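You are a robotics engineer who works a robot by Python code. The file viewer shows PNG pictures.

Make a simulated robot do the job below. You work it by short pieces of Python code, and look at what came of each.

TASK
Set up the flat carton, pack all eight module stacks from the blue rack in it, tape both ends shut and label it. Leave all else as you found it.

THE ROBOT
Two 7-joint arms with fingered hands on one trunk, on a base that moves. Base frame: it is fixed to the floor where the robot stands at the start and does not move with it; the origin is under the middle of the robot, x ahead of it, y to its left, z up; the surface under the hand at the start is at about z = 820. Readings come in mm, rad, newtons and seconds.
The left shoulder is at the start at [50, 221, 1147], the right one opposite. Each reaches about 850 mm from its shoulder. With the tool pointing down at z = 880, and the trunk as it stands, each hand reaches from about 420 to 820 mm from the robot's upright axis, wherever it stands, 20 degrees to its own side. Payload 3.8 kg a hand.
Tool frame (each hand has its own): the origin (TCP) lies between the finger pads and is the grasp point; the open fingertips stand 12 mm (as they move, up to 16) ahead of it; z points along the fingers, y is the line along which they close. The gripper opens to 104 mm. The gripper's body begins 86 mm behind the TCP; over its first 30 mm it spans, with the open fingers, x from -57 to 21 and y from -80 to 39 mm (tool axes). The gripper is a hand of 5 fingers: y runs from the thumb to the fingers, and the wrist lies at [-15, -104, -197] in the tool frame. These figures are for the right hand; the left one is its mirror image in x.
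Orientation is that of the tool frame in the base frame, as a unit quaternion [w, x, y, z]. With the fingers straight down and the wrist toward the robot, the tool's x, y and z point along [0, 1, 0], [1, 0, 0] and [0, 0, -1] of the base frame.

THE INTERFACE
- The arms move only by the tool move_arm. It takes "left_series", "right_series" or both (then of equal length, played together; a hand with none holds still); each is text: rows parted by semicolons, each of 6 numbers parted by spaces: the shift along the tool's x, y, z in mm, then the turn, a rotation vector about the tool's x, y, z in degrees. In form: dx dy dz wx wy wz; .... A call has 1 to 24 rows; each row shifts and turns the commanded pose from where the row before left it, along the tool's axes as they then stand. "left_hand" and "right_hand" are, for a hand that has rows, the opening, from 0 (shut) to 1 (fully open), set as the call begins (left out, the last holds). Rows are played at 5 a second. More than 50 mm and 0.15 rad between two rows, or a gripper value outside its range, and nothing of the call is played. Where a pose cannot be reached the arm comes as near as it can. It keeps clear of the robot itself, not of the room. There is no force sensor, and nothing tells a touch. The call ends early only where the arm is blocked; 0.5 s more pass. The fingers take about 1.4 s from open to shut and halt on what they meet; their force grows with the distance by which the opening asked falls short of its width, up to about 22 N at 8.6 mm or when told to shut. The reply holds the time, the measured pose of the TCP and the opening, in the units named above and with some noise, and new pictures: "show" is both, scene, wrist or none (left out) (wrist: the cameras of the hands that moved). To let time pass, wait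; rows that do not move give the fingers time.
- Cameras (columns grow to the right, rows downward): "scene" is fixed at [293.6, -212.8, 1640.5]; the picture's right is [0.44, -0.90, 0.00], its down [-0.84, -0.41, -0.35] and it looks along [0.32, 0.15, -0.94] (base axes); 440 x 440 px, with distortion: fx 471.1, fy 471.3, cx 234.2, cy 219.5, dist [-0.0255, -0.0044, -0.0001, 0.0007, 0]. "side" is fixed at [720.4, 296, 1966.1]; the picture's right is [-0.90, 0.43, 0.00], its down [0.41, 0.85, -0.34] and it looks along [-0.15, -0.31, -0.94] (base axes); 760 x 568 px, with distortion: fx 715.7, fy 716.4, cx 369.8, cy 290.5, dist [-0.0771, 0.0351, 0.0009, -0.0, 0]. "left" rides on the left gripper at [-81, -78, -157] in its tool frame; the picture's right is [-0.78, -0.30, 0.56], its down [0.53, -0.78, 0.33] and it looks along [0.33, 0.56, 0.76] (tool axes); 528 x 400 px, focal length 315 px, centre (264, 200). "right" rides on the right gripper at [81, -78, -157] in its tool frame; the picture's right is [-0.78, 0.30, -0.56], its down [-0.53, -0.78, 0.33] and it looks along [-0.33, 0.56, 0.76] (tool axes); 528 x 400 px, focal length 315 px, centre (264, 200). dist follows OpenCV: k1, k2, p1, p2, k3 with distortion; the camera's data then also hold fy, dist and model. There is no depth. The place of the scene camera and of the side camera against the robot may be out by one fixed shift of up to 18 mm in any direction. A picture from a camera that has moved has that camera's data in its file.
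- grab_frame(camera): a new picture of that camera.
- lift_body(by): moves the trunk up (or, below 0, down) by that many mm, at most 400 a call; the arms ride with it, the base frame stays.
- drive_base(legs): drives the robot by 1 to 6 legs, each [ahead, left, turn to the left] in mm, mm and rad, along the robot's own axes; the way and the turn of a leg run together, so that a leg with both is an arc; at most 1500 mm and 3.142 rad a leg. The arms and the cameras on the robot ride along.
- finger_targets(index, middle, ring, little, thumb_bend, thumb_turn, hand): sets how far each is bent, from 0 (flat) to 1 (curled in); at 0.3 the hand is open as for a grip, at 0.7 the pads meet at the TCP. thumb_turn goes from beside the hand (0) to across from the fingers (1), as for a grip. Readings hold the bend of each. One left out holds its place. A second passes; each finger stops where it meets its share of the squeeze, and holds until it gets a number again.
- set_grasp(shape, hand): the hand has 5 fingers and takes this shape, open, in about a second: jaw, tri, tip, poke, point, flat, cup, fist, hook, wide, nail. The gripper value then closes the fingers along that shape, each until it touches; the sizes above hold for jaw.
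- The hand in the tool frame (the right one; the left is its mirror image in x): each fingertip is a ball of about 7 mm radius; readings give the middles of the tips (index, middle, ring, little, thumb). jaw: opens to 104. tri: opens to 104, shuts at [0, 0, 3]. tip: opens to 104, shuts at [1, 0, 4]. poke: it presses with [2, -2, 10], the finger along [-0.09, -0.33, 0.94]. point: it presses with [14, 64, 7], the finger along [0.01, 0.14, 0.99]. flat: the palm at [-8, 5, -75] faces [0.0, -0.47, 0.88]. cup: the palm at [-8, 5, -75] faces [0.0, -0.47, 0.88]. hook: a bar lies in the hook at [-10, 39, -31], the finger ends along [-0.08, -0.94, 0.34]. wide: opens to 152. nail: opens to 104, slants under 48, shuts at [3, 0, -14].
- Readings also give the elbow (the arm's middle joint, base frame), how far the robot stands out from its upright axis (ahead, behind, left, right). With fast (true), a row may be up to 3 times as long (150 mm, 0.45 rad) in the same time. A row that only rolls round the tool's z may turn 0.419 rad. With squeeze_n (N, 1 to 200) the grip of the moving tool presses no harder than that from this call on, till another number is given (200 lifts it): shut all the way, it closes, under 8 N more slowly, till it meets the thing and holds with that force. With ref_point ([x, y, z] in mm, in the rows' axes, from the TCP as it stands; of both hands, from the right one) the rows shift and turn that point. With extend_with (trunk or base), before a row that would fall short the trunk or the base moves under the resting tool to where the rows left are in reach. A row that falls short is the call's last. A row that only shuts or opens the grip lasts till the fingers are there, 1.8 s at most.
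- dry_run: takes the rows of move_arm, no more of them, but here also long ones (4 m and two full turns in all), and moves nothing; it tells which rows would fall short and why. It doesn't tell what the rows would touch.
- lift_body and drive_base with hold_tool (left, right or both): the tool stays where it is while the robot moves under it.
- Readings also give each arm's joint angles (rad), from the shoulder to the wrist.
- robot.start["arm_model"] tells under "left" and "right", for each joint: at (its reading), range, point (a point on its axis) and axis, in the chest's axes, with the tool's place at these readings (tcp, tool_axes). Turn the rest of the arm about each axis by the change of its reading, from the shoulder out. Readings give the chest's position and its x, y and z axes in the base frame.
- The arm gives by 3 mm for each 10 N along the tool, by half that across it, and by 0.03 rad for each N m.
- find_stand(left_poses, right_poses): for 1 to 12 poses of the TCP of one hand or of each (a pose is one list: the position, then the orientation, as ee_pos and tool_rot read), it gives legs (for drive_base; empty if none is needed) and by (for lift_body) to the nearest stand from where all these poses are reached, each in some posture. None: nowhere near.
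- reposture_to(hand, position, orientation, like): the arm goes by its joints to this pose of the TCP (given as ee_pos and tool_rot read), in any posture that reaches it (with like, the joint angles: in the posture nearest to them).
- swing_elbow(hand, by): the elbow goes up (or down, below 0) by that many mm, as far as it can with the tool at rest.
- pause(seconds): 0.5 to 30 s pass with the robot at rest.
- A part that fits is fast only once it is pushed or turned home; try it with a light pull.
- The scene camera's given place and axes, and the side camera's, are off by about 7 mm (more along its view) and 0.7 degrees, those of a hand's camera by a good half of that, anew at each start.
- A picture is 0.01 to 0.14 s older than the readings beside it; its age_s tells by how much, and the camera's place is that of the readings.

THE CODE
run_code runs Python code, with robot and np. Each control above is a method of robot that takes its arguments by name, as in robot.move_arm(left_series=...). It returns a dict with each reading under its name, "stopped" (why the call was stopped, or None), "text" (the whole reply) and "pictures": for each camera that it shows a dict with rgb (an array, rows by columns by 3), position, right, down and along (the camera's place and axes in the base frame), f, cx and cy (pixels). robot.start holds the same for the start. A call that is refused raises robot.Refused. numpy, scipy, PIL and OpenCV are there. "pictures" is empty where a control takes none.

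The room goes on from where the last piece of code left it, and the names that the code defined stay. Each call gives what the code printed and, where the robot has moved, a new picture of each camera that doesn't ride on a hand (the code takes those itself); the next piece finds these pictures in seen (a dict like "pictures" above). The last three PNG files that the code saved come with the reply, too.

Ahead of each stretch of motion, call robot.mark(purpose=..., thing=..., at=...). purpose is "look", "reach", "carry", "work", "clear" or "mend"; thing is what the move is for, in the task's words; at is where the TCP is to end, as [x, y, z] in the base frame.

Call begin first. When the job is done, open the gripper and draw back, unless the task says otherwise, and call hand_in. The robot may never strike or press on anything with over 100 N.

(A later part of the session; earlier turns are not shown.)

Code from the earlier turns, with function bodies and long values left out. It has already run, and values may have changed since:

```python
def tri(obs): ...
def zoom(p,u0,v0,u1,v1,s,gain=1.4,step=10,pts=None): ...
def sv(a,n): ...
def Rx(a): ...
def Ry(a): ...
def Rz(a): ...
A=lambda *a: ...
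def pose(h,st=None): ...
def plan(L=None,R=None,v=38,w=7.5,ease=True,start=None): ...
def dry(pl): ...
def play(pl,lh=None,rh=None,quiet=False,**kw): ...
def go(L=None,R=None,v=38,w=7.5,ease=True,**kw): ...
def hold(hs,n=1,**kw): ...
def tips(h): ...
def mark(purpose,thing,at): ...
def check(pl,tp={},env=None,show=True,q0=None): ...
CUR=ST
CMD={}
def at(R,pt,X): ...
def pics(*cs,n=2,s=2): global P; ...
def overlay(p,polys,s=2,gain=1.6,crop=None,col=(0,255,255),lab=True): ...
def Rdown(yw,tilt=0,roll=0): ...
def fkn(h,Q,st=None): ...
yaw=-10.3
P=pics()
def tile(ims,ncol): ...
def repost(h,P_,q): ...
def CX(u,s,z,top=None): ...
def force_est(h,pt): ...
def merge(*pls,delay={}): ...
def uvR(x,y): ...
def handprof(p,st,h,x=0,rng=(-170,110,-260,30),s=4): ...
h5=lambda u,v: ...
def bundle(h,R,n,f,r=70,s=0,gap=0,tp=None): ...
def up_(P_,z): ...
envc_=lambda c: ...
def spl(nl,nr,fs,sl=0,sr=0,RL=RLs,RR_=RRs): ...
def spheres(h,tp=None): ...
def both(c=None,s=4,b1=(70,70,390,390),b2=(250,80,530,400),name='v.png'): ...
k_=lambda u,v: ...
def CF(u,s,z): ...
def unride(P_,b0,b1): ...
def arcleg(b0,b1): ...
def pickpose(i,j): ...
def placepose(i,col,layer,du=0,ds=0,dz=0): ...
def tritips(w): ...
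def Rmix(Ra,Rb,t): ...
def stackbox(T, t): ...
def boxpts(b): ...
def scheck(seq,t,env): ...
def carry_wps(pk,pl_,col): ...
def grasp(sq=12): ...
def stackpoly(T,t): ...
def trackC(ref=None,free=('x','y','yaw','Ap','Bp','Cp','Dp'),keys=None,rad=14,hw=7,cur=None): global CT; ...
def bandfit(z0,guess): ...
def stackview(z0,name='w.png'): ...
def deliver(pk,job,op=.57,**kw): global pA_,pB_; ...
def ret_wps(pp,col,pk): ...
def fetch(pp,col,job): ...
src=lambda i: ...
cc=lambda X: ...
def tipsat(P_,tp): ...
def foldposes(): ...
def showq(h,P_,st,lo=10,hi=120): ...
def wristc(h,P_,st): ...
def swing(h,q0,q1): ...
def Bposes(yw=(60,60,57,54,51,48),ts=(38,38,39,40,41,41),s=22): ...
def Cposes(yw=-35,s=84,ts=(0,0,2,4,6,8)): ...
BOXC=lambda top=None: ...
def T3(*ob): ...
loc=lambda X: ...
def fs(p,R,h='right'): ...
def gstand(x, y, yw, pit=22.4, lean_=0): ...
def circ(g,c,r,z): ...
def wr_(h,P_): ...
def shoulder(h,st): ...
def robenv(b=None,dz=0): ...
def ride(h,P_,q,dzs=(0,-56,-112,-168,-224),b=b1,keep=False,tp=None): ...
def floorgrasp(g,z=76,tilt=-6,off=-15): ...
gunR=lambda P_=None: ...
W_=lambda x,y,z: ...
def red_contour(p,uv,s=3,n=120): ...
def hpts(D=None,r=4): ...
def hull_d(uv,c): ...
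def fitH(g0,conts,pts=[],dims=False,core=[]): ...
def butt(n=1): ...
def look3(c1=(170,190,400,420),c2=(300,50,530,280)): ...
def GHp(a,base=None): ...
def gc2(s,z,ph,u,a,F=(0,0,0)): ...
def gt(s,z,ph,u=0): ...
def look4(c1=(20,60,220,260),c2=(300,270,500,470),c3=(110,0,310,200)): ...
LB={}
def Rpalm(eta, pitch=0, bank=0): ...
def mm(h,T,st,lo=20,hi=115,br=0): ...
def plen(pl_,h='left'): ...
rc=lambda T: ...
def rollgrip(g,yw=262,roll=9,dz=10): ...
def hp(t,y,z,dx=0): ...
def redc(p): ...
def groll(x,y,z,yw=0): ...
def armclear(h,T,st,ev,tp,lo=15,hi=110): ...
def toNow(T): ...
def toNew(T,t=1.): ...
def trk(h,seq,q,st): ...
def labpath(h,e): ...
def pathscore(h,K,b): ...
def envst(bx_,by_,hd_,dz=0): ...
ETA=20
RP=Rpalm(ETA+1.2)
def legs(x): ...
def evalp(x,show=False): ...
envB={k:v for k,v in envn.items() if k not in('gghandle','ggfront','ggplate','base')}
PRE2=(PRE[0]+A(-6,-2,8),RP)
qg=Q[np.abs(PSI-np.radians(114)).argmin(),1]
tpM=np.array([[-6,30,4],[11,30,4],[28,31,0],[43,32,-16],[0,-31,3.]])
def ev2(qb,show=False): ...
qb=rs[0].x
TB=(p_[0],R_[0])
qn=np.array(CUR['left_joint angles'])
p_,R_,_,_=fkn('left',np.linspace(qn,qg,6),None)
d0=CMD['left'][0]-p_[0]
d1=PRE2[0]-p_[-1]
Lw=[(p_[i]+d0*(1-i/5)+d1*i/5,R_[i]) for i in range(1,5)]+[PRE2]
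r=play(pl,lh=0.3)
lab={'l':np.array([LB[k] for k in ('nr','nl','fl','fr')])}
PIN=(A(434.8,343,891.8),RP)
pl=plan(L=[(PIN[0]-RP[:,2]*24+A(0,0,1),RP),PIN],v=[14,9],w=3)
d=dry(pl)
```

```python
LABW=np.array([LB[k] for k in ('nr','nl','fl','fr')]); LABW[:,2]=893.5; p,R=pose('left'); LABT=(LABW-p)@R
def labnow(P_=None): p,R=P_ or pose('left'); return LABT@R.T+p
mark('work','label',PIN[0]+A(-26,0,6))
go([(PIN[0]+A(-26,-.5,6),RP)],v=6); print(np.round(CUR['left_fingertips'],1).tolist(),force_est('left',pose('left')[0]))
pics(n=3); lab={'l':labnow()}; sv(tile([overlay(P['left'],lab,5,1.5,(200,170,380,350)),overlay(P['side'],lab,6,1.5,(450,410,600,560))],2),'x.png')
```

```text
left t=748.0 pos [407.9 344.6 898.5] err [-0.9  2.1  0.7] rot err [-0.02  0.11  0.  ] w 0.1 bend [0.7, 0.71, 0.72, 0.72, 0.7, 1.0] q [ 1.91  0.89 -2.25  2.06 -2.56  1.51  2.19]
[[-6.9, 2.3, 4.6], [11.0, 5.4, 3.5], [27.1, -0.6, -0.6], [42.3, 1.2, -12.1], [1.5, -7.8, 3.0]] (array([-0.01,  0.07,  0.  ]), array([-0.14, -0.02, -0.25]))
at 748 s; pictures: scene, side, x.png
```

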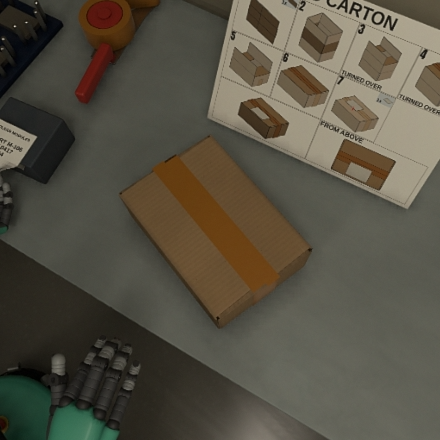

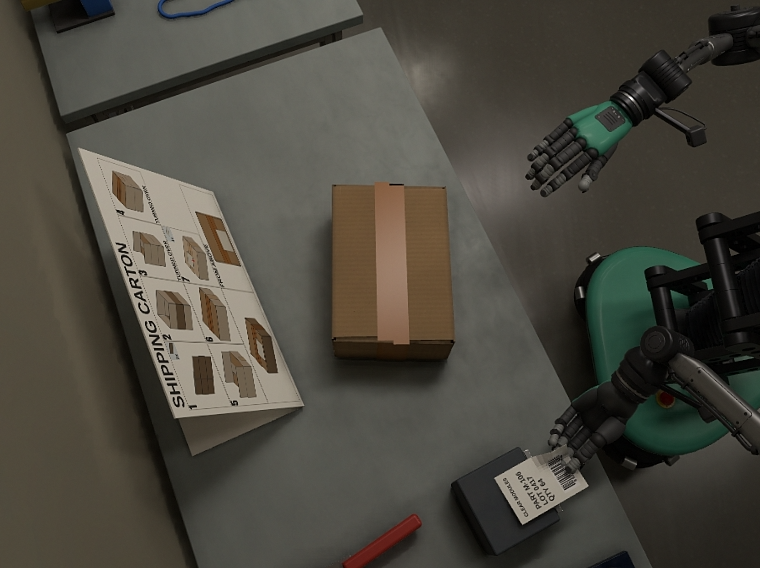

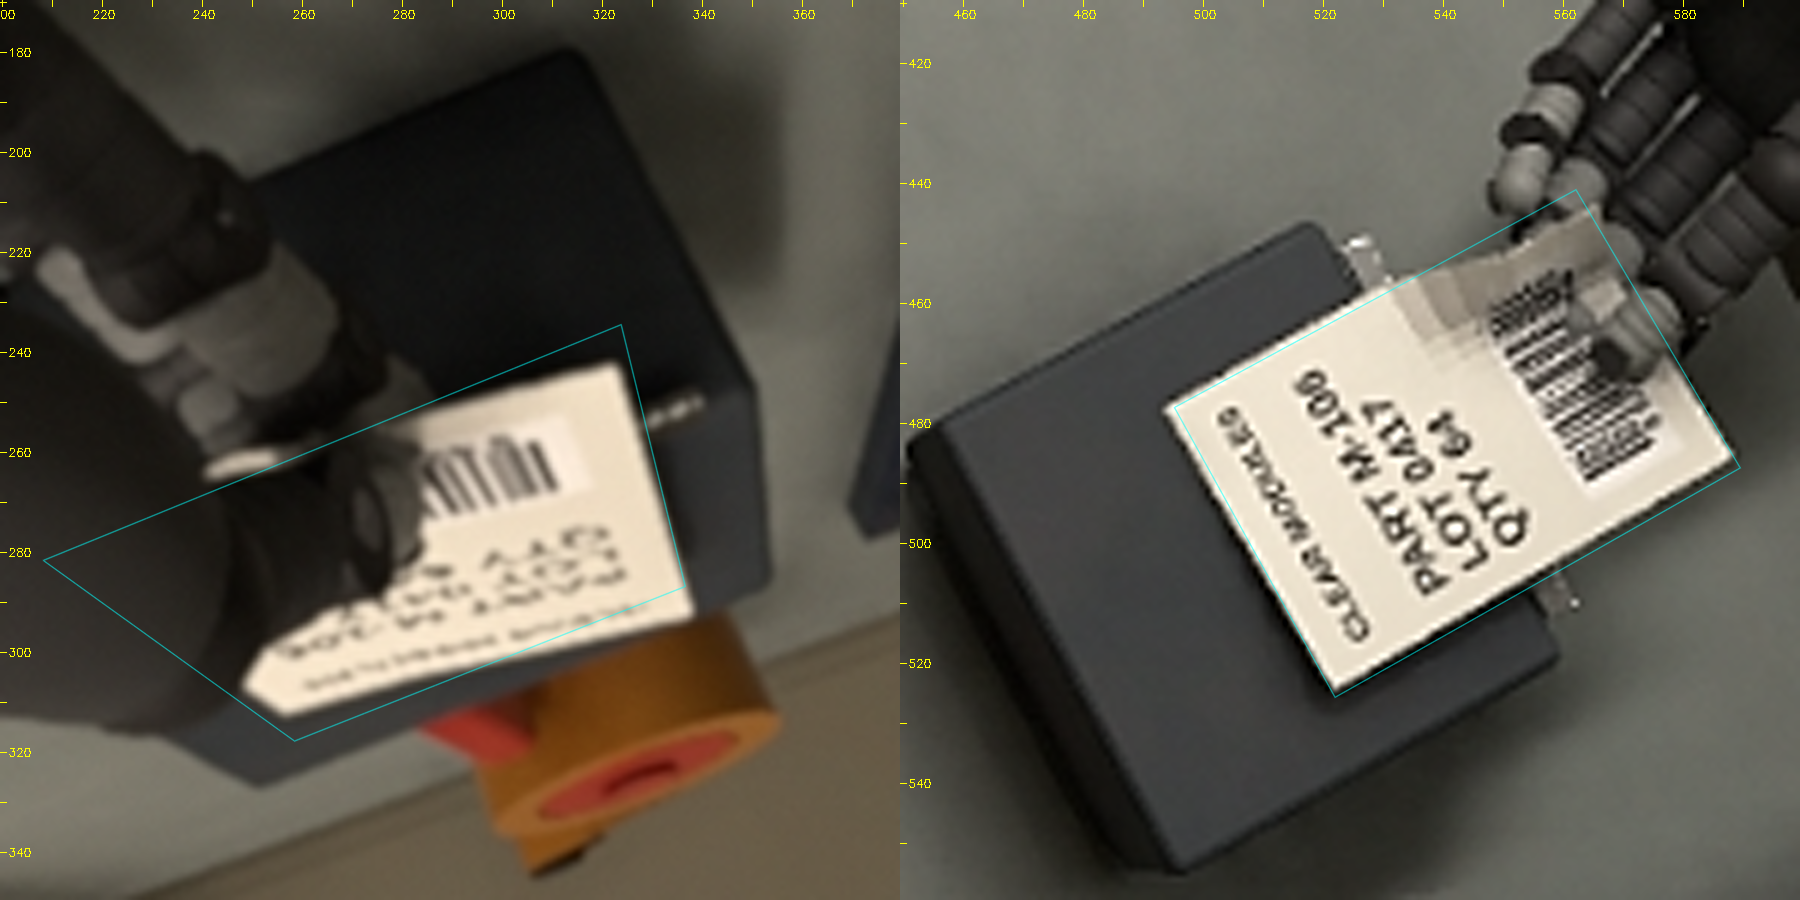

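View /workdir/runs/start0/x.png

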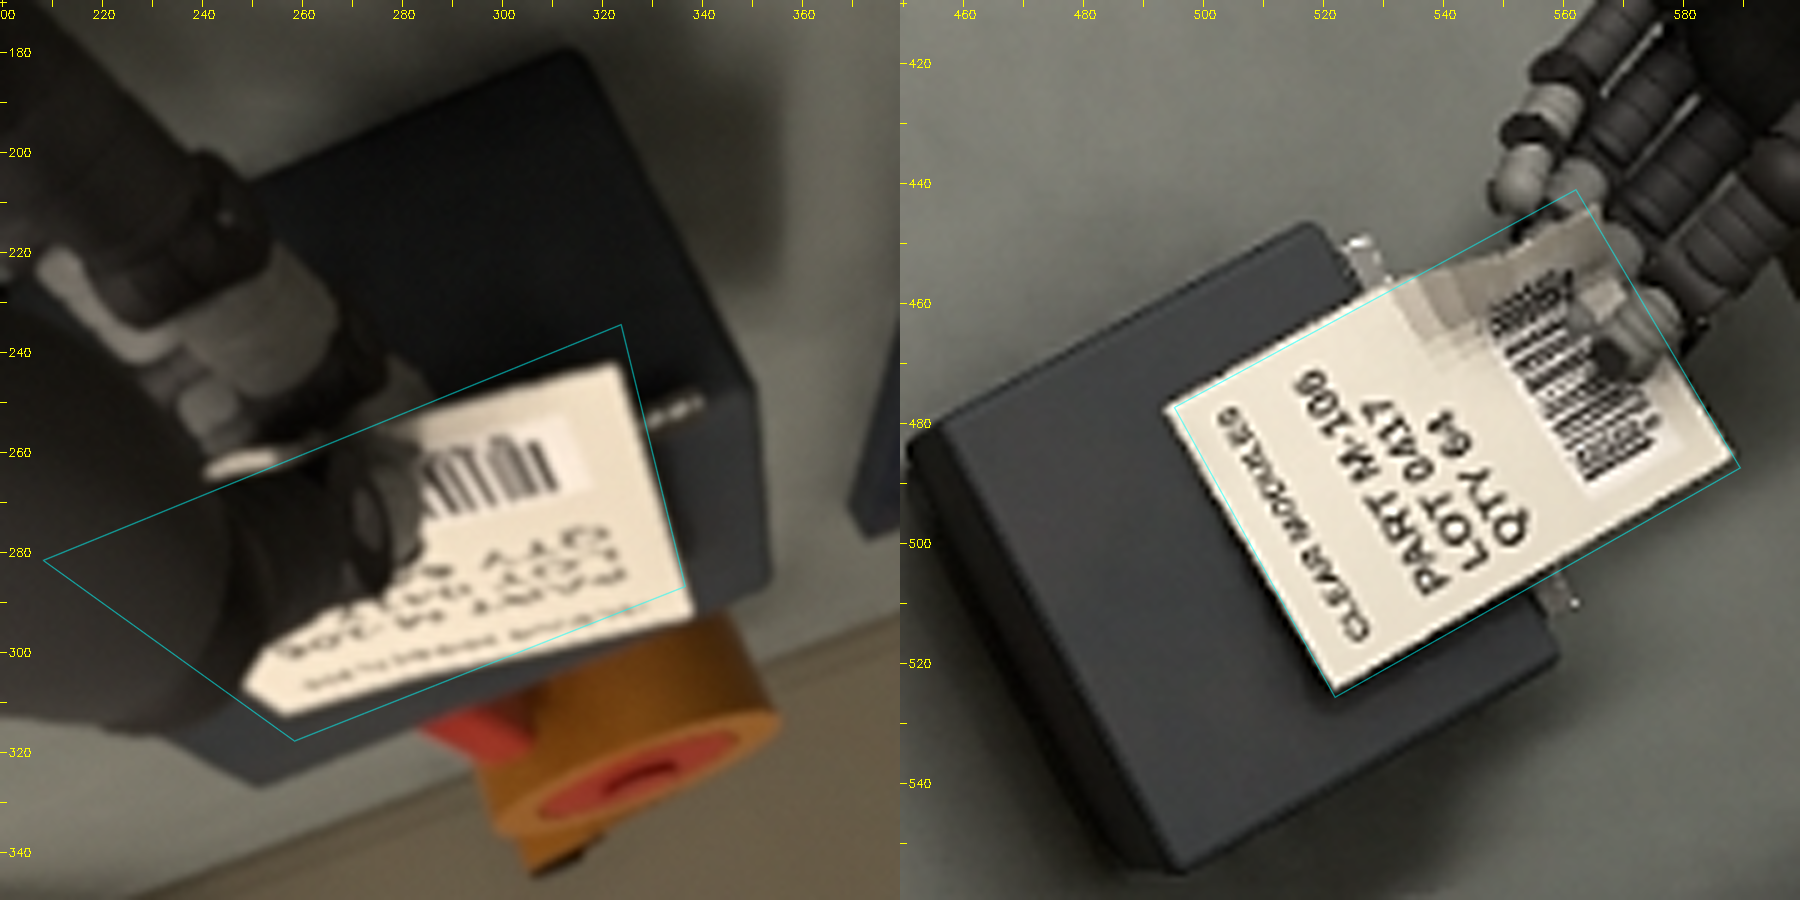

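```python
LABC=A(-47,0,-3.0)   # u,s,z of the label's middle on the carton
Rpl0=Rz(yaw-90)@Ry(20)@Rpalm(ETA)
W=[(A(398,338,935),RP),(A(412,262,975),Rmix(RP,Rpl0,.22))]
pl=plan(L=W,v=[16,24],w=6); o=check(pl,env=envB); d=dry(pl); print(d); assert 'every' in d
print([labnow(w)[:,2].min().round() for w in pl['left']])
mark('carry','label',CX(-47,46,34)); play(pl); print(np.round(CUR['left_fingertips'],1).tolist())
pics(n=3); lab={'l':labnow()}; sv(tile([overlay(P['left'],lab,5,1.5,(200,190,380,370)),overlay(P['side'],lab,6,1.5,(450,330,600,480)),overlay(P['scene'],lab,6,1.5,(0,110,150,260)),overlay(P['right'],lab,2,1.5,(0,0,450,400))],2),'x.png')
```

```text
left 8 rows, ik err 0.1 q [ 2.12  0.94 -2.22  2.19 -2.48  1.31  1.76] {'table': (35, 'finger', 0), 'label': (6, 'tip', 0), 'dispb': (41, 'tip', 0)}
hand-hand 191 at row 2
every row is in reach
[np.float64(907.0), np.float64(922.0), np.float64(937.0), np.float64(944.0), np.float64(951.0), np.float64(958.0), np.float64(964.0), np.float64(967.0)]
left t=750.1 pos [410.3 263.1 974.1] err [-1.7  1.1 -0.9] rot err [-0.22  0.07  0.06] w 0.1 bend [0.7, 0.71, 0.72, 0.72, 0.7, 1.0] q [ 2.13  0.95 -2.22  2.2  -2.48  1.31  1.76]
[[-6.9, 2.3, 4.6], [11.0, 5.4, 3.5], [27.1, -0.6, -0.6], [42.3, 1.2, -12.1], [1.5, -7.8, 3.0]]
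at 750 s; pictures: scene, side, x.png
```

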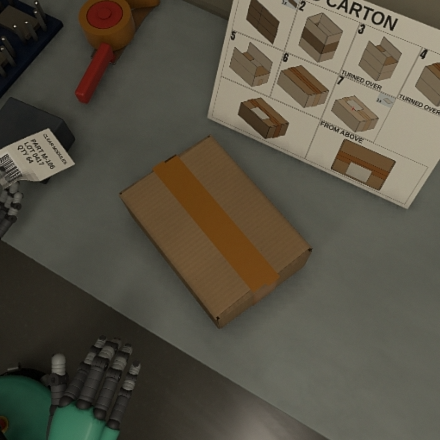

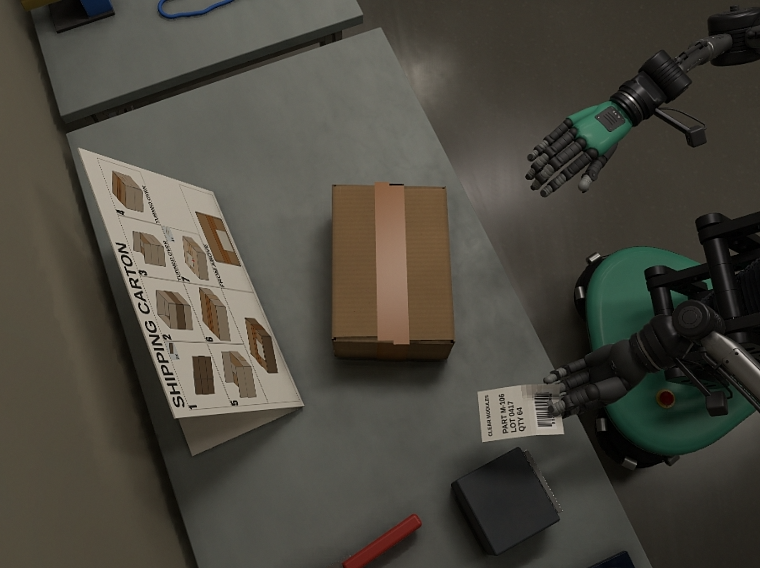

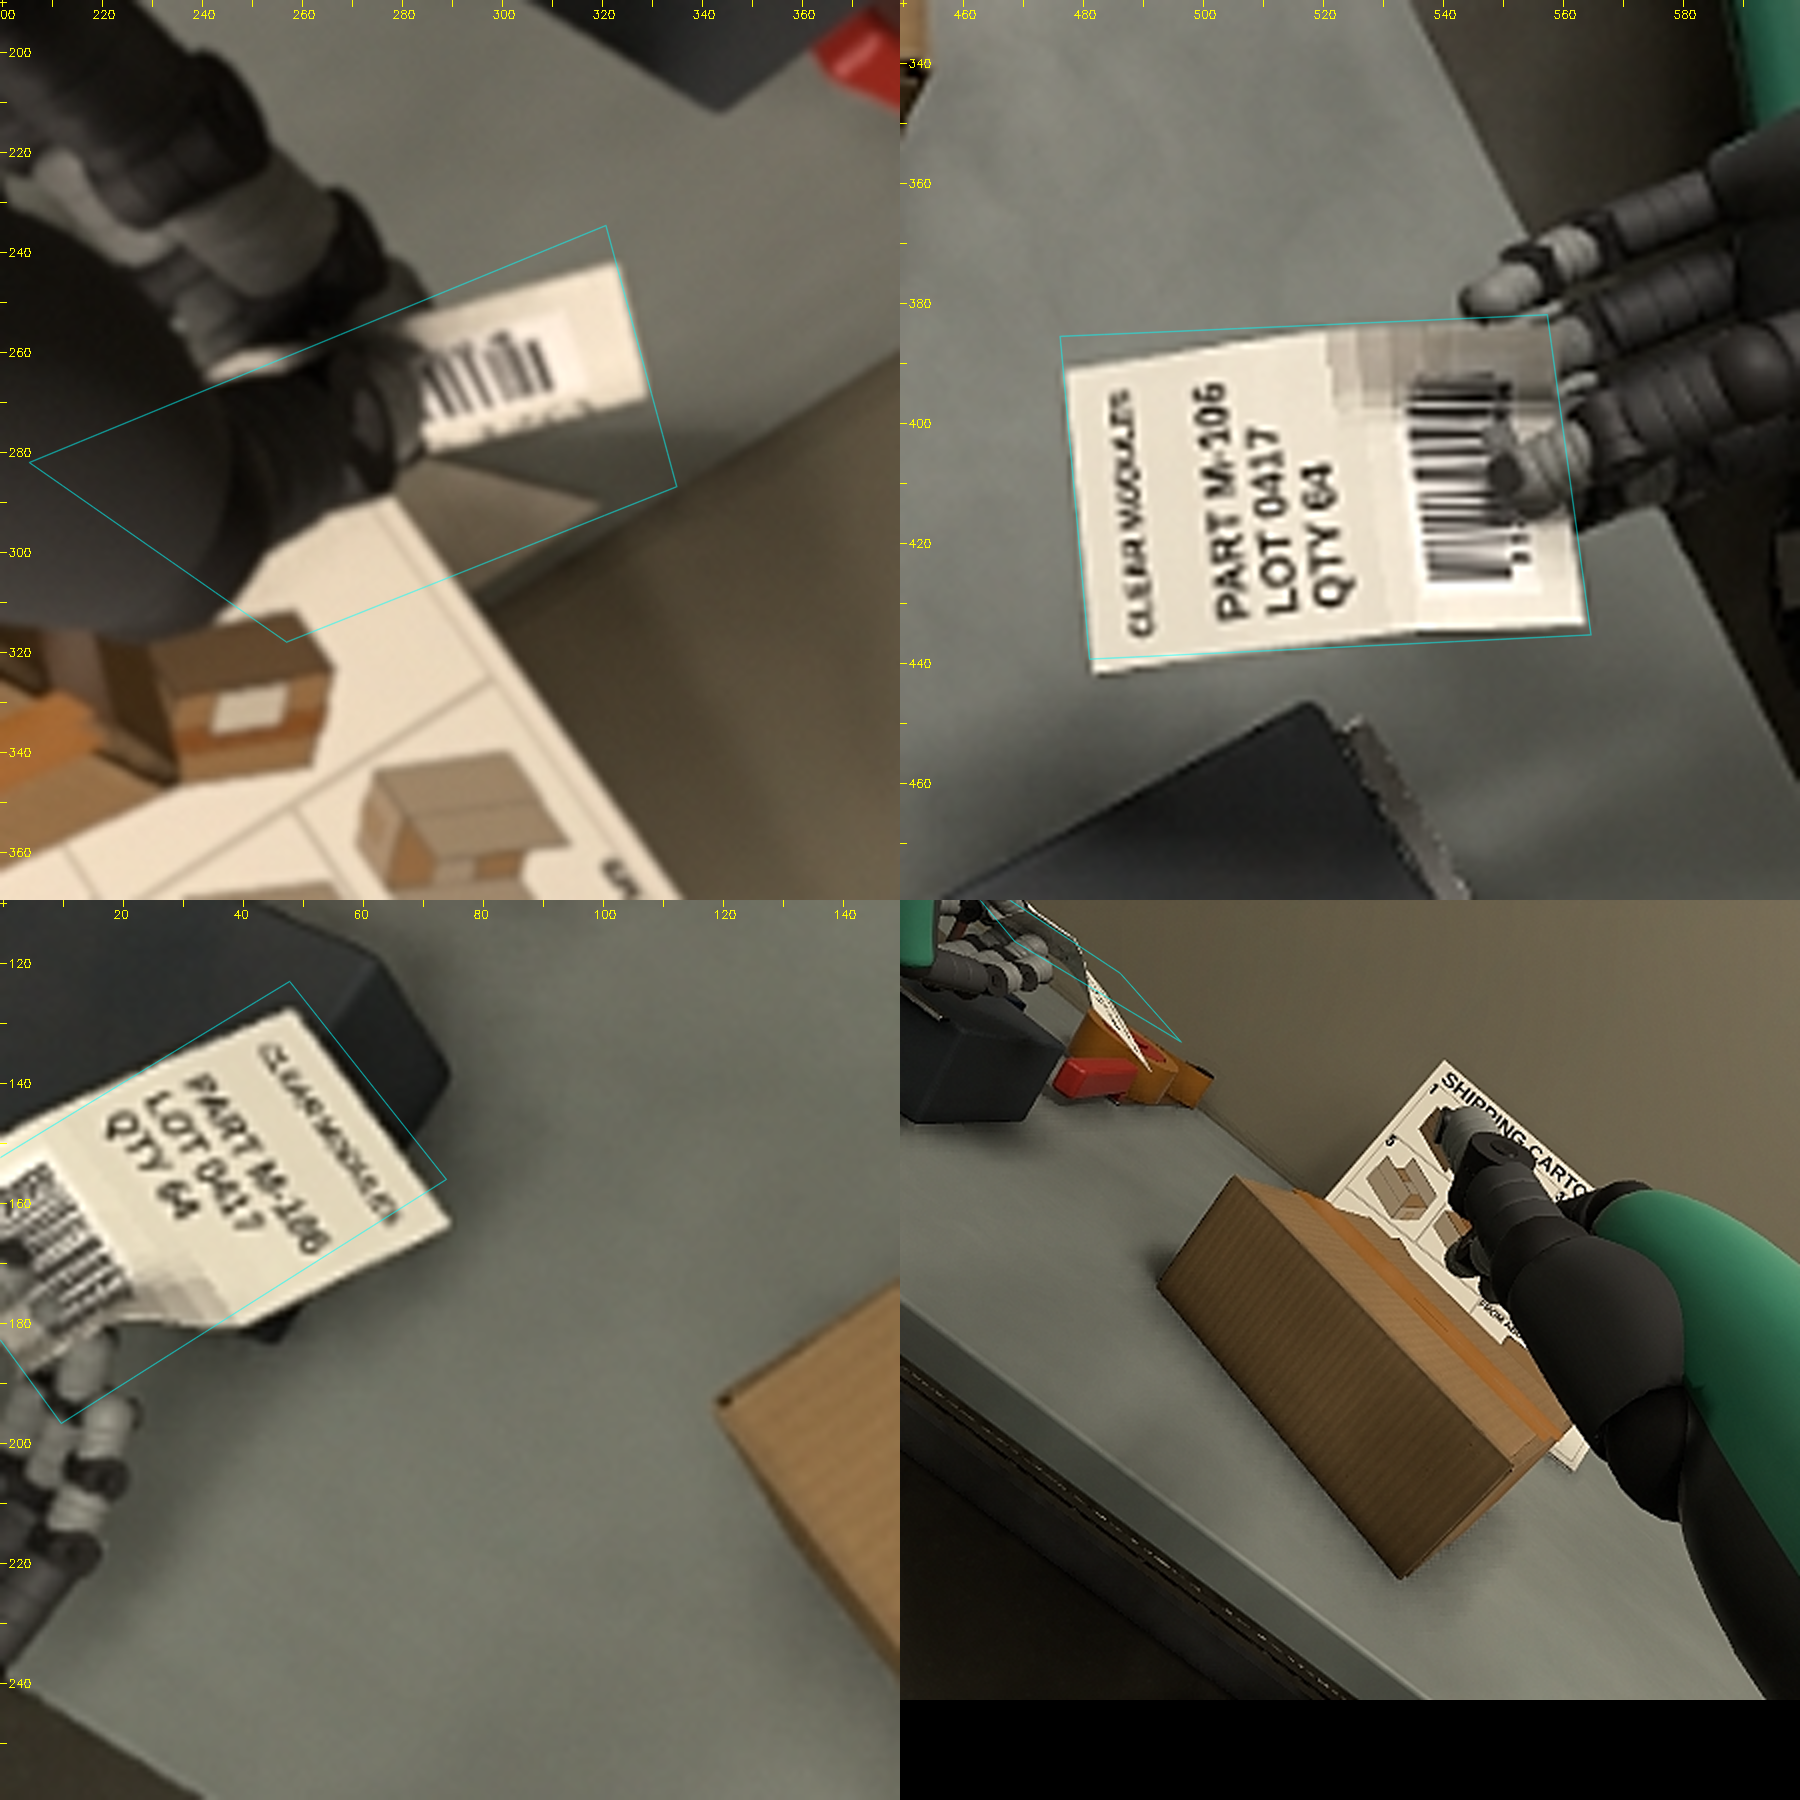

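```python
S_,D_,R_,L_=P['scene'],P['side'],P['right'],P['left']
ob={'fr':[(D_,476.7,391),(S_,74.7,163.5),(R_,125.5,86)],'fl':[(D_,481.3,442),(S_,48,127.5)],'nl':[(D_,563.7,433.5),(L_,323.3,242)],'ml':[(D_,535,434.7),(L_,329,269.3)],'mr':[(D_,520,385.2),(S_,39,180.5)]}
p,R=pose('left'); R0_=R@Rpalm(ETA).T   # label axes as first pinched
LH={}
for k,v in ob.items():
    t=tri(v); LH[k]=np.array(t[0]); print(k,LH[k].round(1),np.round(t[1],1),'in label axes from TCP',((LH[k]-p)@R0_).round(1))
print(np.linalg.norm(LH['fr']-LH['fl']),np.linalg.norm(LH['nl']-LH['ml']),np.linalg.norm(LH['fl']-LH['ml']))
sv(zoom(R_,20,0,150,100,10,2.0),'x.png')
```

```text
fr [488.3 187.4 939.3] [0.5 2.  1.7] in label axes from TCP [104.  -39.3 -25.9]
fl [520.4 255.4 958. ] [0.8 0.8] in label axes from TCP [104.5  36.9 -11.7]
nl [418.7 296.7 982.4] [0.7 0.7] in label axes from TCP [-6.4 34.6  5.8]
ml [455.  279.7 983. ] [0.3 0.3] in label axes from TCP [33.5 33.9  9. ]
mr [432.7 210.  962.7] [1.3 1.3] in label axes from TCP [ 42.7 -39.9  -6.3]
77.51560728904526 40.050718393378595 74.06205993560036
at 750 s; pictures: x.png
```

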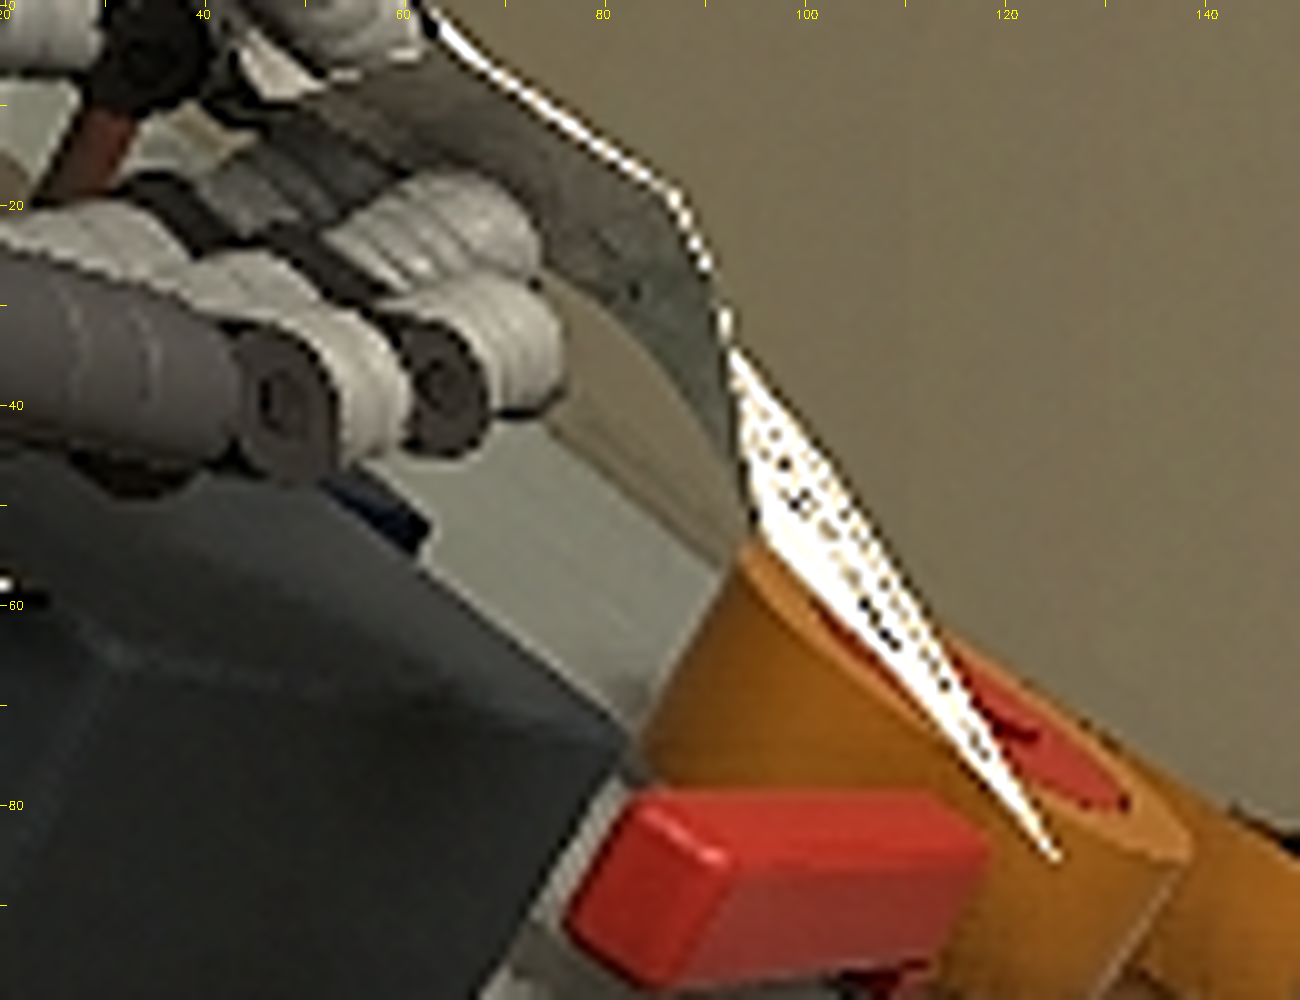

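```python
SURF=-3.0
RLb=Rx(10.6)   # undoes the roll in the pinch
HNG=RLb@A(33,-3,1.8); FARm=RLb@A(104.3,-1.2,-18.8); print(HNG,FARm)
def labpose(pitch,hz,hs=None,du=0,dyaw=0):
    """hinge at height hz over the top; the far edge stays at s=-57.5"""
    Rl=Rz(yaw-90+dyaw)@Ry(pitch); s_=hs if hs is not None else -57.5+np.sqrt(74.5**2-hz**2)
    return (CX(-47+du,s_,SURF+hz)-Rl@HNG,Rl@RLb@Rpalm(ETA))
def labpts(T,body=None):
    p,R=T; R0=R@Rpalm(ETA).T
    return {k:p+R0@A(*v) for k,v in dict(nl=(-7,34.6,5.8),ml=(33,34,9),fl=(104.5,36.9,-11.7),fr=(104,-39.3,-25.9),mr=(33,-40,-5.4),nr=(-7,-40,-8)).items()}
HOV=labpose(14,49,hs=6.5,dyaw=-1.5); print({k:cc(v).round().tolist() for k,v in labpts(HOV).items()})
c0=CMD['left']; mid=((c0[0]+HOV[0])/2+A(-5,0,22),Rmix(c0[1],HOV[1],.55))
pL=plan(L=[mid,HOV],v=28,w=6.5)
tpR=np.array(CUR['right_fingertips'],float); RPR=Rdown(yaw+52,40); RH1=at(RPR,tpR[1],CX(-92,-100,32))
pR=plan(R=[RH1],v=20,w=4); pl=merge(pL,pR,delay={'right':max(0,len(pL['left'])-len(pR['right']))})
envL={k:v for k,v in envB.items() if k!='label'}
o=check(pl,env=envL); print(dry(pl)); print(np.array(o['left'])[::3].round(2)); print([round(min(v[2] for v in labpts(w).values())) for w in pl['left']])
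END=labpose(30,4,dyaw=-1.5); q,me=trk('left',plan(L=[labpose(15,38,dyaw=-1.5),labpose(23,20,dyaw=-1.5),END],start={'left':HOV},v=8)['left'],o['left'][-1],None); print(q[-1].round(2),me)
tpS=np.array(CUR['left_fingertips'],float); print(cc(tpS@END[1].T+END[0]).round(1),cc(A(0,32,-45)@END[1].T+END[0]))
```

```text
[33.   -3.28  1.22] [104.3    2.28 -18.7 ]
{'nl': [[-10.0, 42.0, 66.0]], 'ml': [[-12.0, 2.0, 59.0]], 'fl': [[-7.0, -63.0, 23.0]], 'fr': [[-79.0, -53.0, -4.0]], 'mr': [[-82.0, 11.0, 33.0]], 'nr': [[-80.0, 50.0, 40.0]]}
left 16 rows, ik err 0.3 q [ 1.87  0.39 -2.07  0.9  -0.51  0.77 -1.37] {'carton': (8, 'finger', 15)}
right 16 rows, ik err 0.0 q [ 0.66  0.69 -0.47  1.59  1.67 -0.64 -0.86] {'carton': (27, 'tip', 15)}
hand-hand 116 at row 15
every row is in reach
[[ 2.14  0.95 -2.22  2.2  -2.49  1.27  1.71]
 [ 2.17  0.98 -2.23  2.16 -2.48  1.01  1.41]
 [ 2.19  0.96 -2.23  2.03 -2.34  0.7   1.04]
 [ 2.18  0.83 -2.26  1.8  -1.87  0.41  0.4 ]
 [ 2.05  0.64 -2.18  1.42 -0.89  0.44 -0.77]
 [ 1.87  0.39 -2.07  0.9  -0.51  0.77 -1.37]]
[943, 947, 950, 952, 953, 954, 954, 954, 952, 950, 947, 943, 938, 932, 926, 922]
[ 1.9   0.31 -2.14  0.91 -0.81  0.78 -1.18] 0.11996327185553109
[[-34.7  44.5  14.8]
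 [-51.   43.6   6.9]
 [-68.4  41.2   8.5]
 [-85.8  49.1   6.9]
 [-44.9  39.4  21.4]] [[-50.79  99.97   7.9 ]]
at 750 s; pictures: scene, side
```

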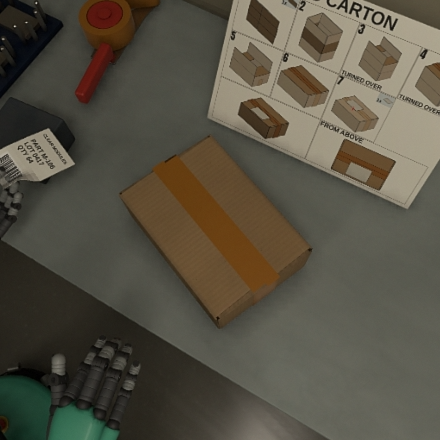

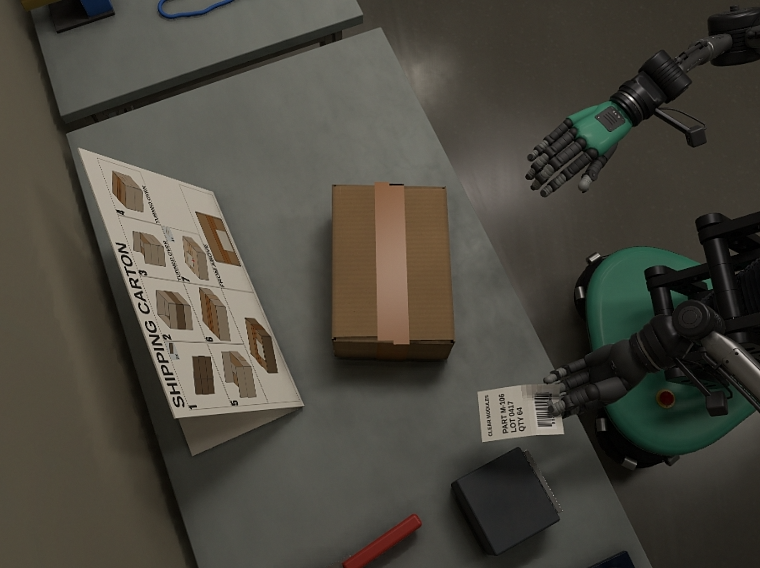

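```python
RLb=Rx(-10.6); HNG=RLb@A(33,-3,1.8); FARm=RLb@A(104.3,-1.2,-18.8); print(HNG,FARm)
HOV=labpose(14,51,hs=6.5,dyaw=1.0); print({k:cc(v).round().tolist() for k,v in labpts(HOV).items()})
mid=((c0[0]+HOV[0])/2+A(-5,0,22),Rmix(c0[1],HOV[1],.55))
pL=plan(L=[mid,HOV],v=26,w=6); pl=merge(pL,pR,delay={'right':max(0,len(pL['left'])-len(pR['right']))})
o=check(pl,env=envL); d=dry(pl); print(d); print(np.array(o['left'])[::3].round(2)); print([round(min(v[2] for v in labpts(w).values())) for w in pl['left']])
END=labpose(30,4,dyaw=1); q,me=trk('left',plan(L=[labpose(15,38,dyaw=1),labpose(23,20,dyaw=1),END],start={'left':HOV},v=8)['left'],o['left'][-1],None); print(q[-1].round(2),me)
print(cc(tpS@END[1].T+END[0]).round(1),cc(A(-6,32,-45)@END[1].T+END[0]))
```

```text
[33.   -2.62  2.32] [104.3   -4.64 -18.26]
{'nl': [[-10.0, 47.0, 55.0]], 'ml': [[-9.0, 7.0, 48.0]], 'fl': [[-9.0, -57.0, 11.0]], 'fr': [[-87.0, -58.0, 11.0]], 'mr': [[-85.0, 6.0, 48.0]], 'nr': [[-86.0, 45.0, 55.0]]}
left 16 rows, ik err 0.3 q [ 1.82  0.22 -2.    0.57 -0.58  1.16 -1.05] {'carton': (16, 'finger', 15)}
right 16 rows, ik err 0.0 q [ 0.66  0.69 -0.47  1.59  1.67 -0.64 -0.86] {'carton': (27, 'tip', 15)}
hand-hand 114 at row 15
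every row is in reach
[[ 2.14  0.95 -2.22  2.19 -2.46  1.27  1.7 ]
 [ 2.19  0.98 -2.2   2.13 -2.32  1.    1.36]
 [ 2.21  0.94 -2.18  1.97 -2.    0.74  0.89]
 [ 2.16  0.8  -2.16  1.7  -1.43  0.61  0.18]
 [ 2.02  0.58 -2.07  1.27 -0.85  0.77 -0.56]
 [ 1.82  0.22 -2.    0.57 -0.58  1.16 -1.05]]
[942, 945, 948, 950, 951, 953, 953, 953, 953, 952, 951, 949, 947, 943, 939, 937]
[ 1.82  0.12 -2.06  0.51 -0.81  1.19 -0.95] 0.29146793626491324
[[-37.4  47.   11.3]
 [-54.8  42.2   8.8]
 [-69.8  36.   15.7]
 [-88.1  39.8  19.9]
 [-43.7  39.9  20.5]] [[-61.3   99.62  11.97]]
at 750 s; pictures: scene, side
```

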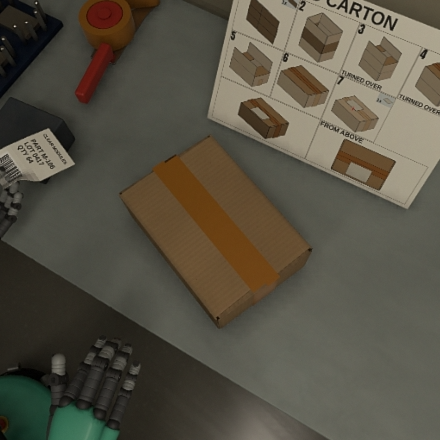

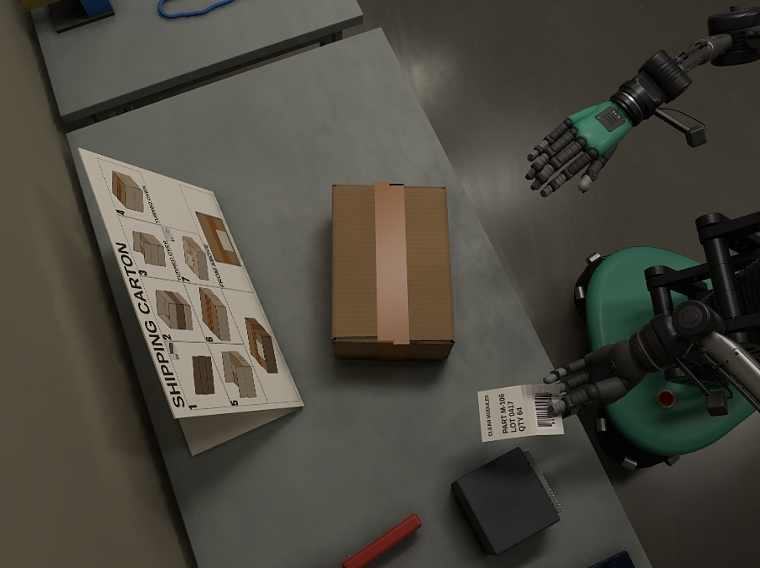

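```python
print(dry(plan(L=[mid,HOV,labpose(23,20,dyaw=1),END],v=26,w=6)))
mark('carry','label',END[0]); play(pl); print(np.round(CUR['left_fingertips'],1).tolist(),CUR['left_elbow'])
TGT=np.array([CX(u,s,SURF) for u,s in ((-9,57.5),(-9,-57.5),(-85,-57.5),(-85,57.5))])
def labview(ov=True,name='x.png'):
    pics(n=3); lab={'t':TGT}
    if ov: lab['l']=np.array(list(labpts(pose('left')).values()))
    sv(tile([overlay(P['scene'],lab,6,1.5,(120,160,270,310)),overlay(P['side'],lab,6,1.5,(340,190,490,340)),overlay(P['left'],lab,4.5,1.5,(190,170,390,370)),overlay(P['right'],lab,3,1.8,(130,0,430,300))],2),name)
labview()
```

```text
every row is in reach
left t=754.5 pos [481.7  -1.9 981.2] err [ 0.47 -0.02  1.47] rot err [-0.29  0.07  0.13] w 0.1 bend [0.7, 0.71, 0.72, 0.72, 0.7, 1.0] q [ 1.73  0.24 -1.68  0.56 -0.9   1.21 -0.99]
right t=754.5 pos [ 329.2 -121.5  919.2] err [-0.17 -0.    0.39] rot err [ 0.23 -0.08 -0.34] w 43.8 bend [0.27, 0.27, 0.28, 0.3, 0.33, 0.17] q [ 0.65  0.67 -0.45  1.59  1.65 -0.65 -0.85]
[[-6.9, 2.3, 4.6], [11.0, 5.4, 3.5], [27.7, -0.7, 0.0], [42.3, 1.2, -12.1], [1.5, -7.8, 3.0]] [213.2, 345.0, 1151.4]
at 755 s; pictures: scene, side, x.png
```

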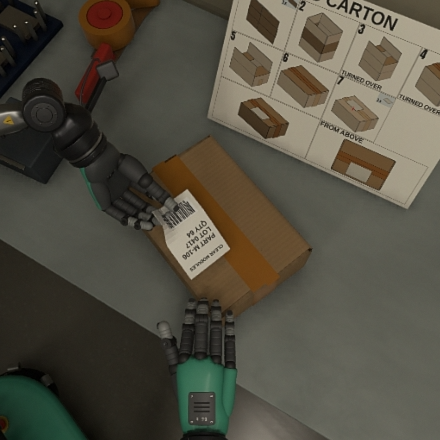

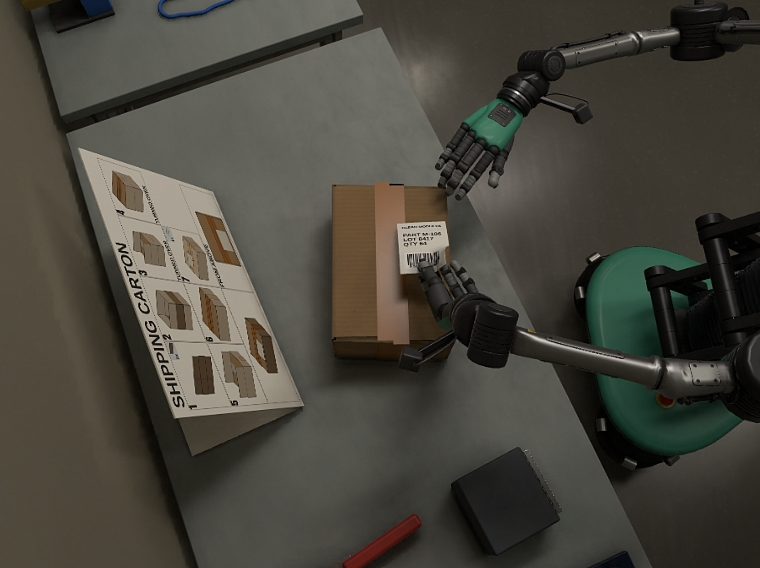

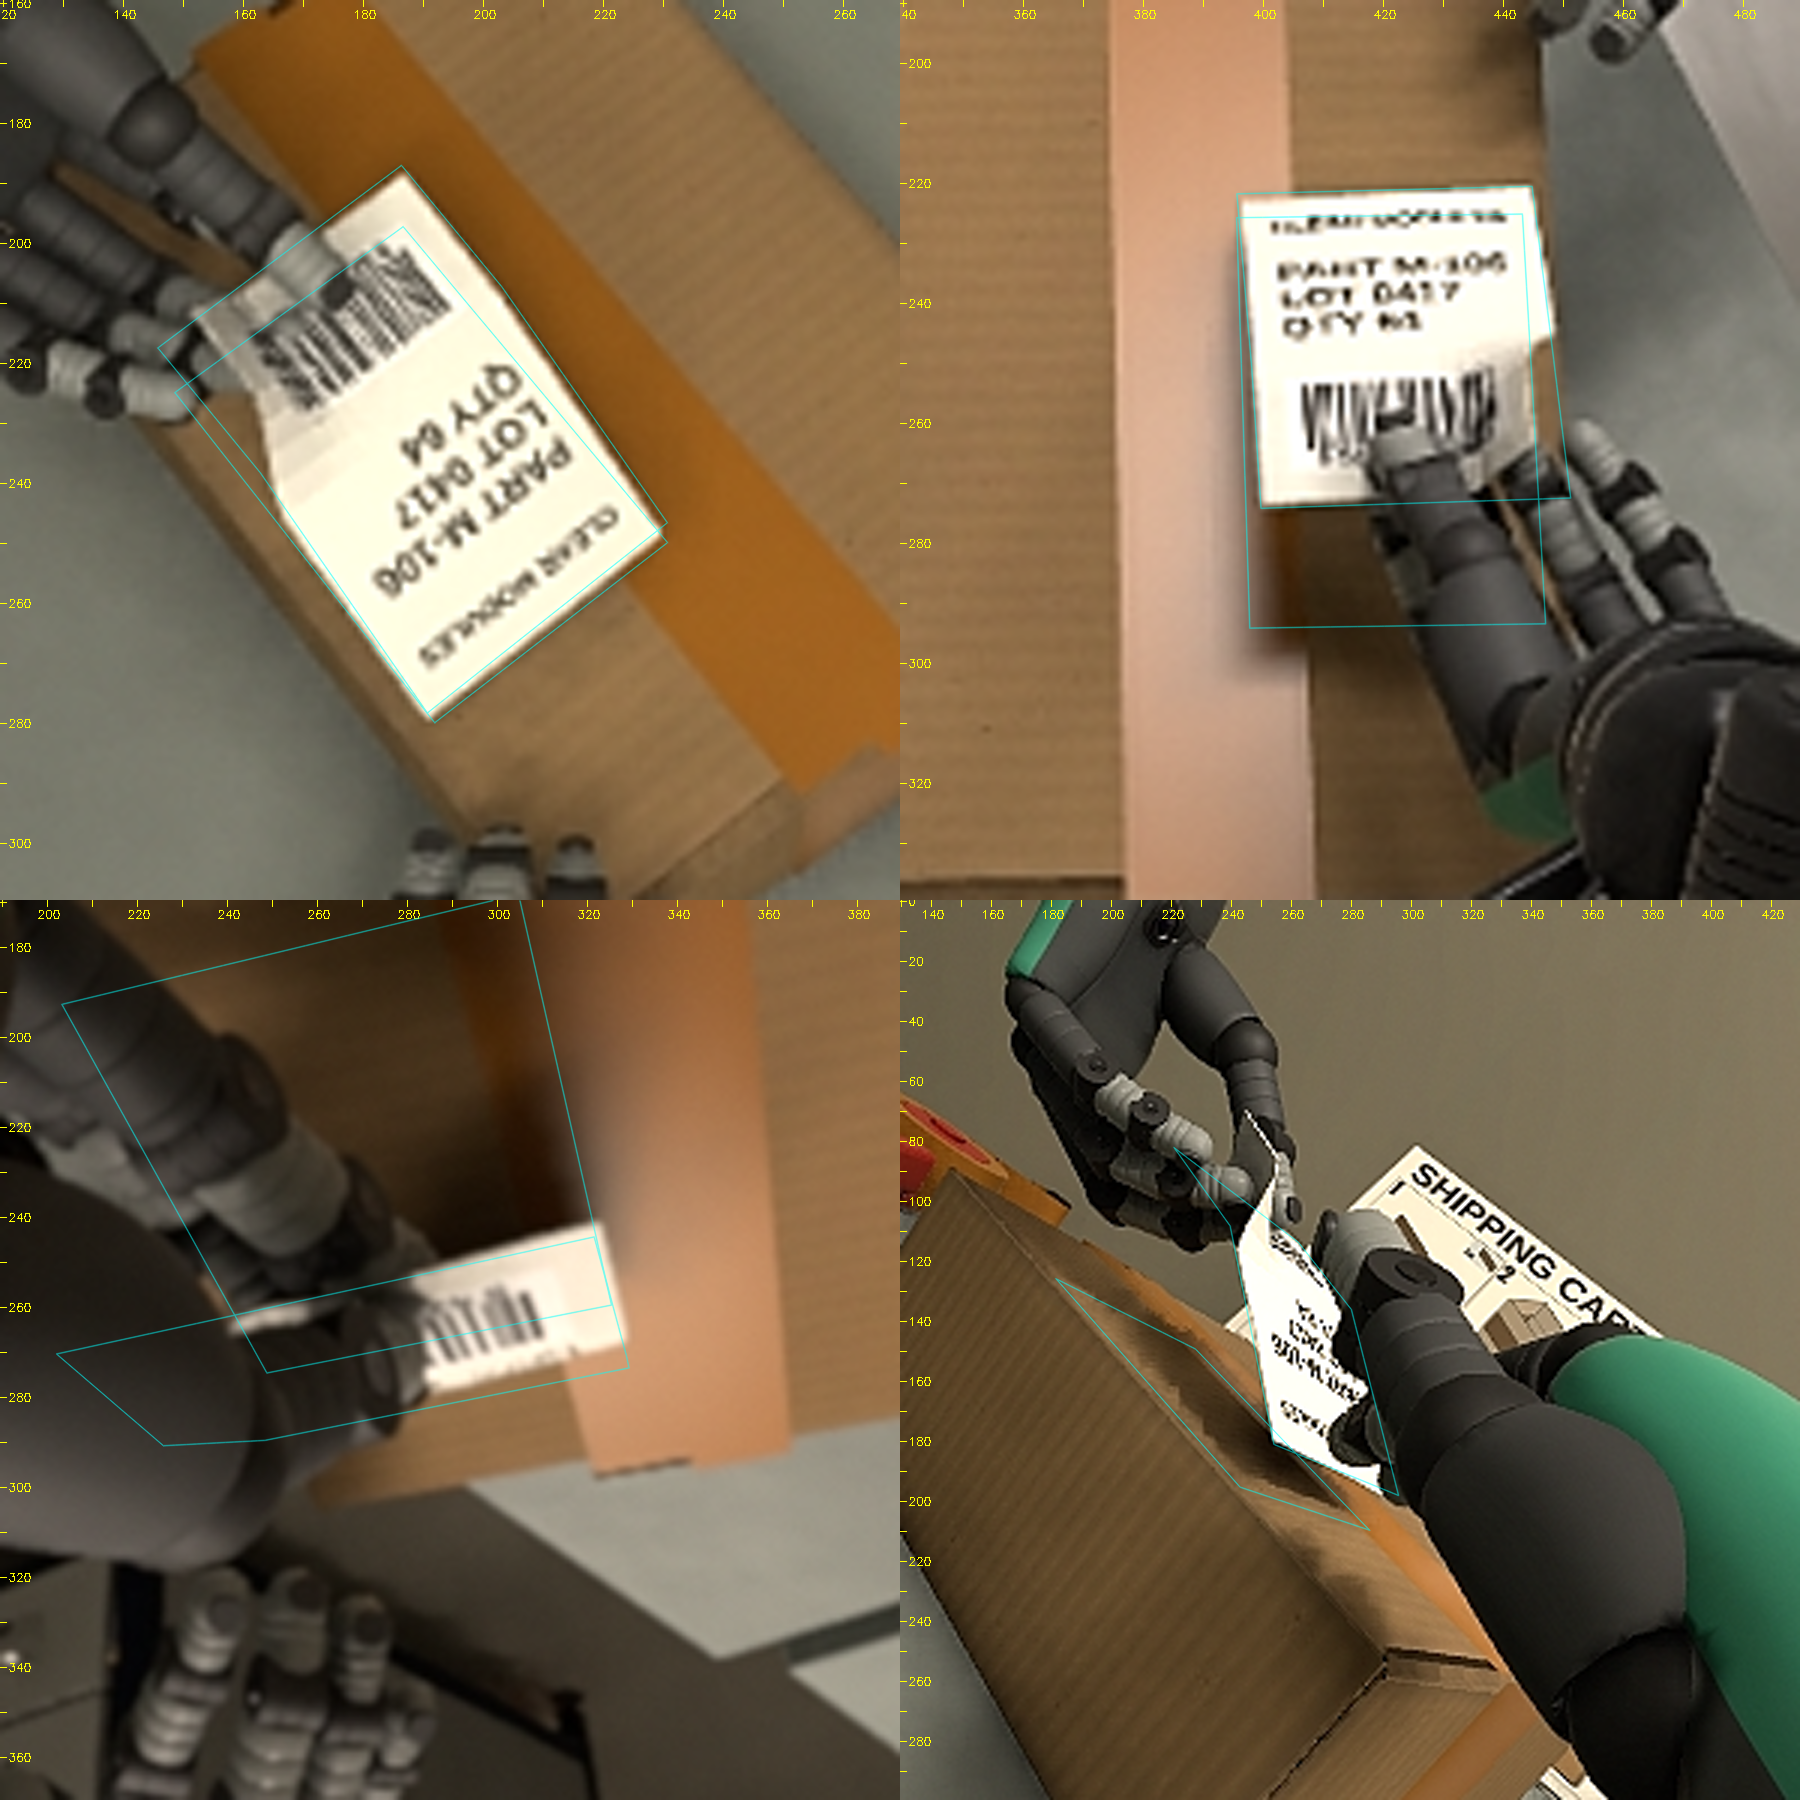

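```python
Lw=[labpose(15,38,du=2,dyaw=1),labpose(23,20,du=2,dyaw=1),labpose(30,4.5,du=2,dyaw=1)]
pL=plan(L=Lw,v=7,w=3)
RH2=at(RPR,tpR[1],CX(-44,-27,SURF+7+11)); pR=plan(R=[at(RPR,tpR[1],CX(-66,-62,34)),RH2],v=12,w=4)
pl=merge(pL,pR,delay={'right':max(0,len(pL['left'])-len(pR['right'])+1)}); o=check(pl,env=envL); d=dry(pl); print(d); assert 'every' in d
mark('carry','label',Lw[-1][0]); play(pl); print(cc(tips('left')).round(1).tolist(),cc(tips('right')).round(1).tolist(),force_est('left',pose('left')[0]))
labview(False)
```

```text
left 9 rows, ik err 0.3 q [ 1.74  0.12 -1.79  0.47 -1.08  1.25 -0.93] {'carton': (-12, 'finger', 7)}
right 9 rows, ik err 0.1 q [ 0.83  0.44 -0.58  1.33  1.56 -0.61 -0.89] {'carton': (10, 'tip', 8)}
hand-hand 40 at row 8
every row is in reach
left t=757.2 pos [484.    4.1 946. ] err [-2.27  0.02  4.01] rot err [0.49 0.13 0.22] w 0.1 bend [0.7, 0.71, 0.72, 0.72, 0.69, 1.0] q [ 1.75  0.1  -1.82  0.44 -1.05  1.27 -0.94]
right t=757.2 pos [403.2 -74.8 902.1] err [-0.48  0.76  0.29] rot err [ 0.17 -0.17 -0.37] w 43.8 bend [0.27, 0.27, 0.28, 0.3, 0.33, 0.17] q [ 0.82  0.43 -0.56  1.32  1.55 -0.61 -0.89]
[[-37.5, 46.1, 15.7], [-54.7, 39.9, 16.2], [-70.2, 34.2, 20.1], [-88.2, 38.6, 24.6], [-43.6, 38.0, 25.9]] [[-60.3, -17.7, 16.1], [-44.6, -26.9, 15.5], [-33.9, -41.2, 17.0], [-29.5, -65.6, 26.5], [-108.1, -25.1, 48.5]] (array([0.28, 0.08, 0.13]), array([-0.01,  1.13, -0.66]))
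at 757 s; pictures: scene, side, x.png
```

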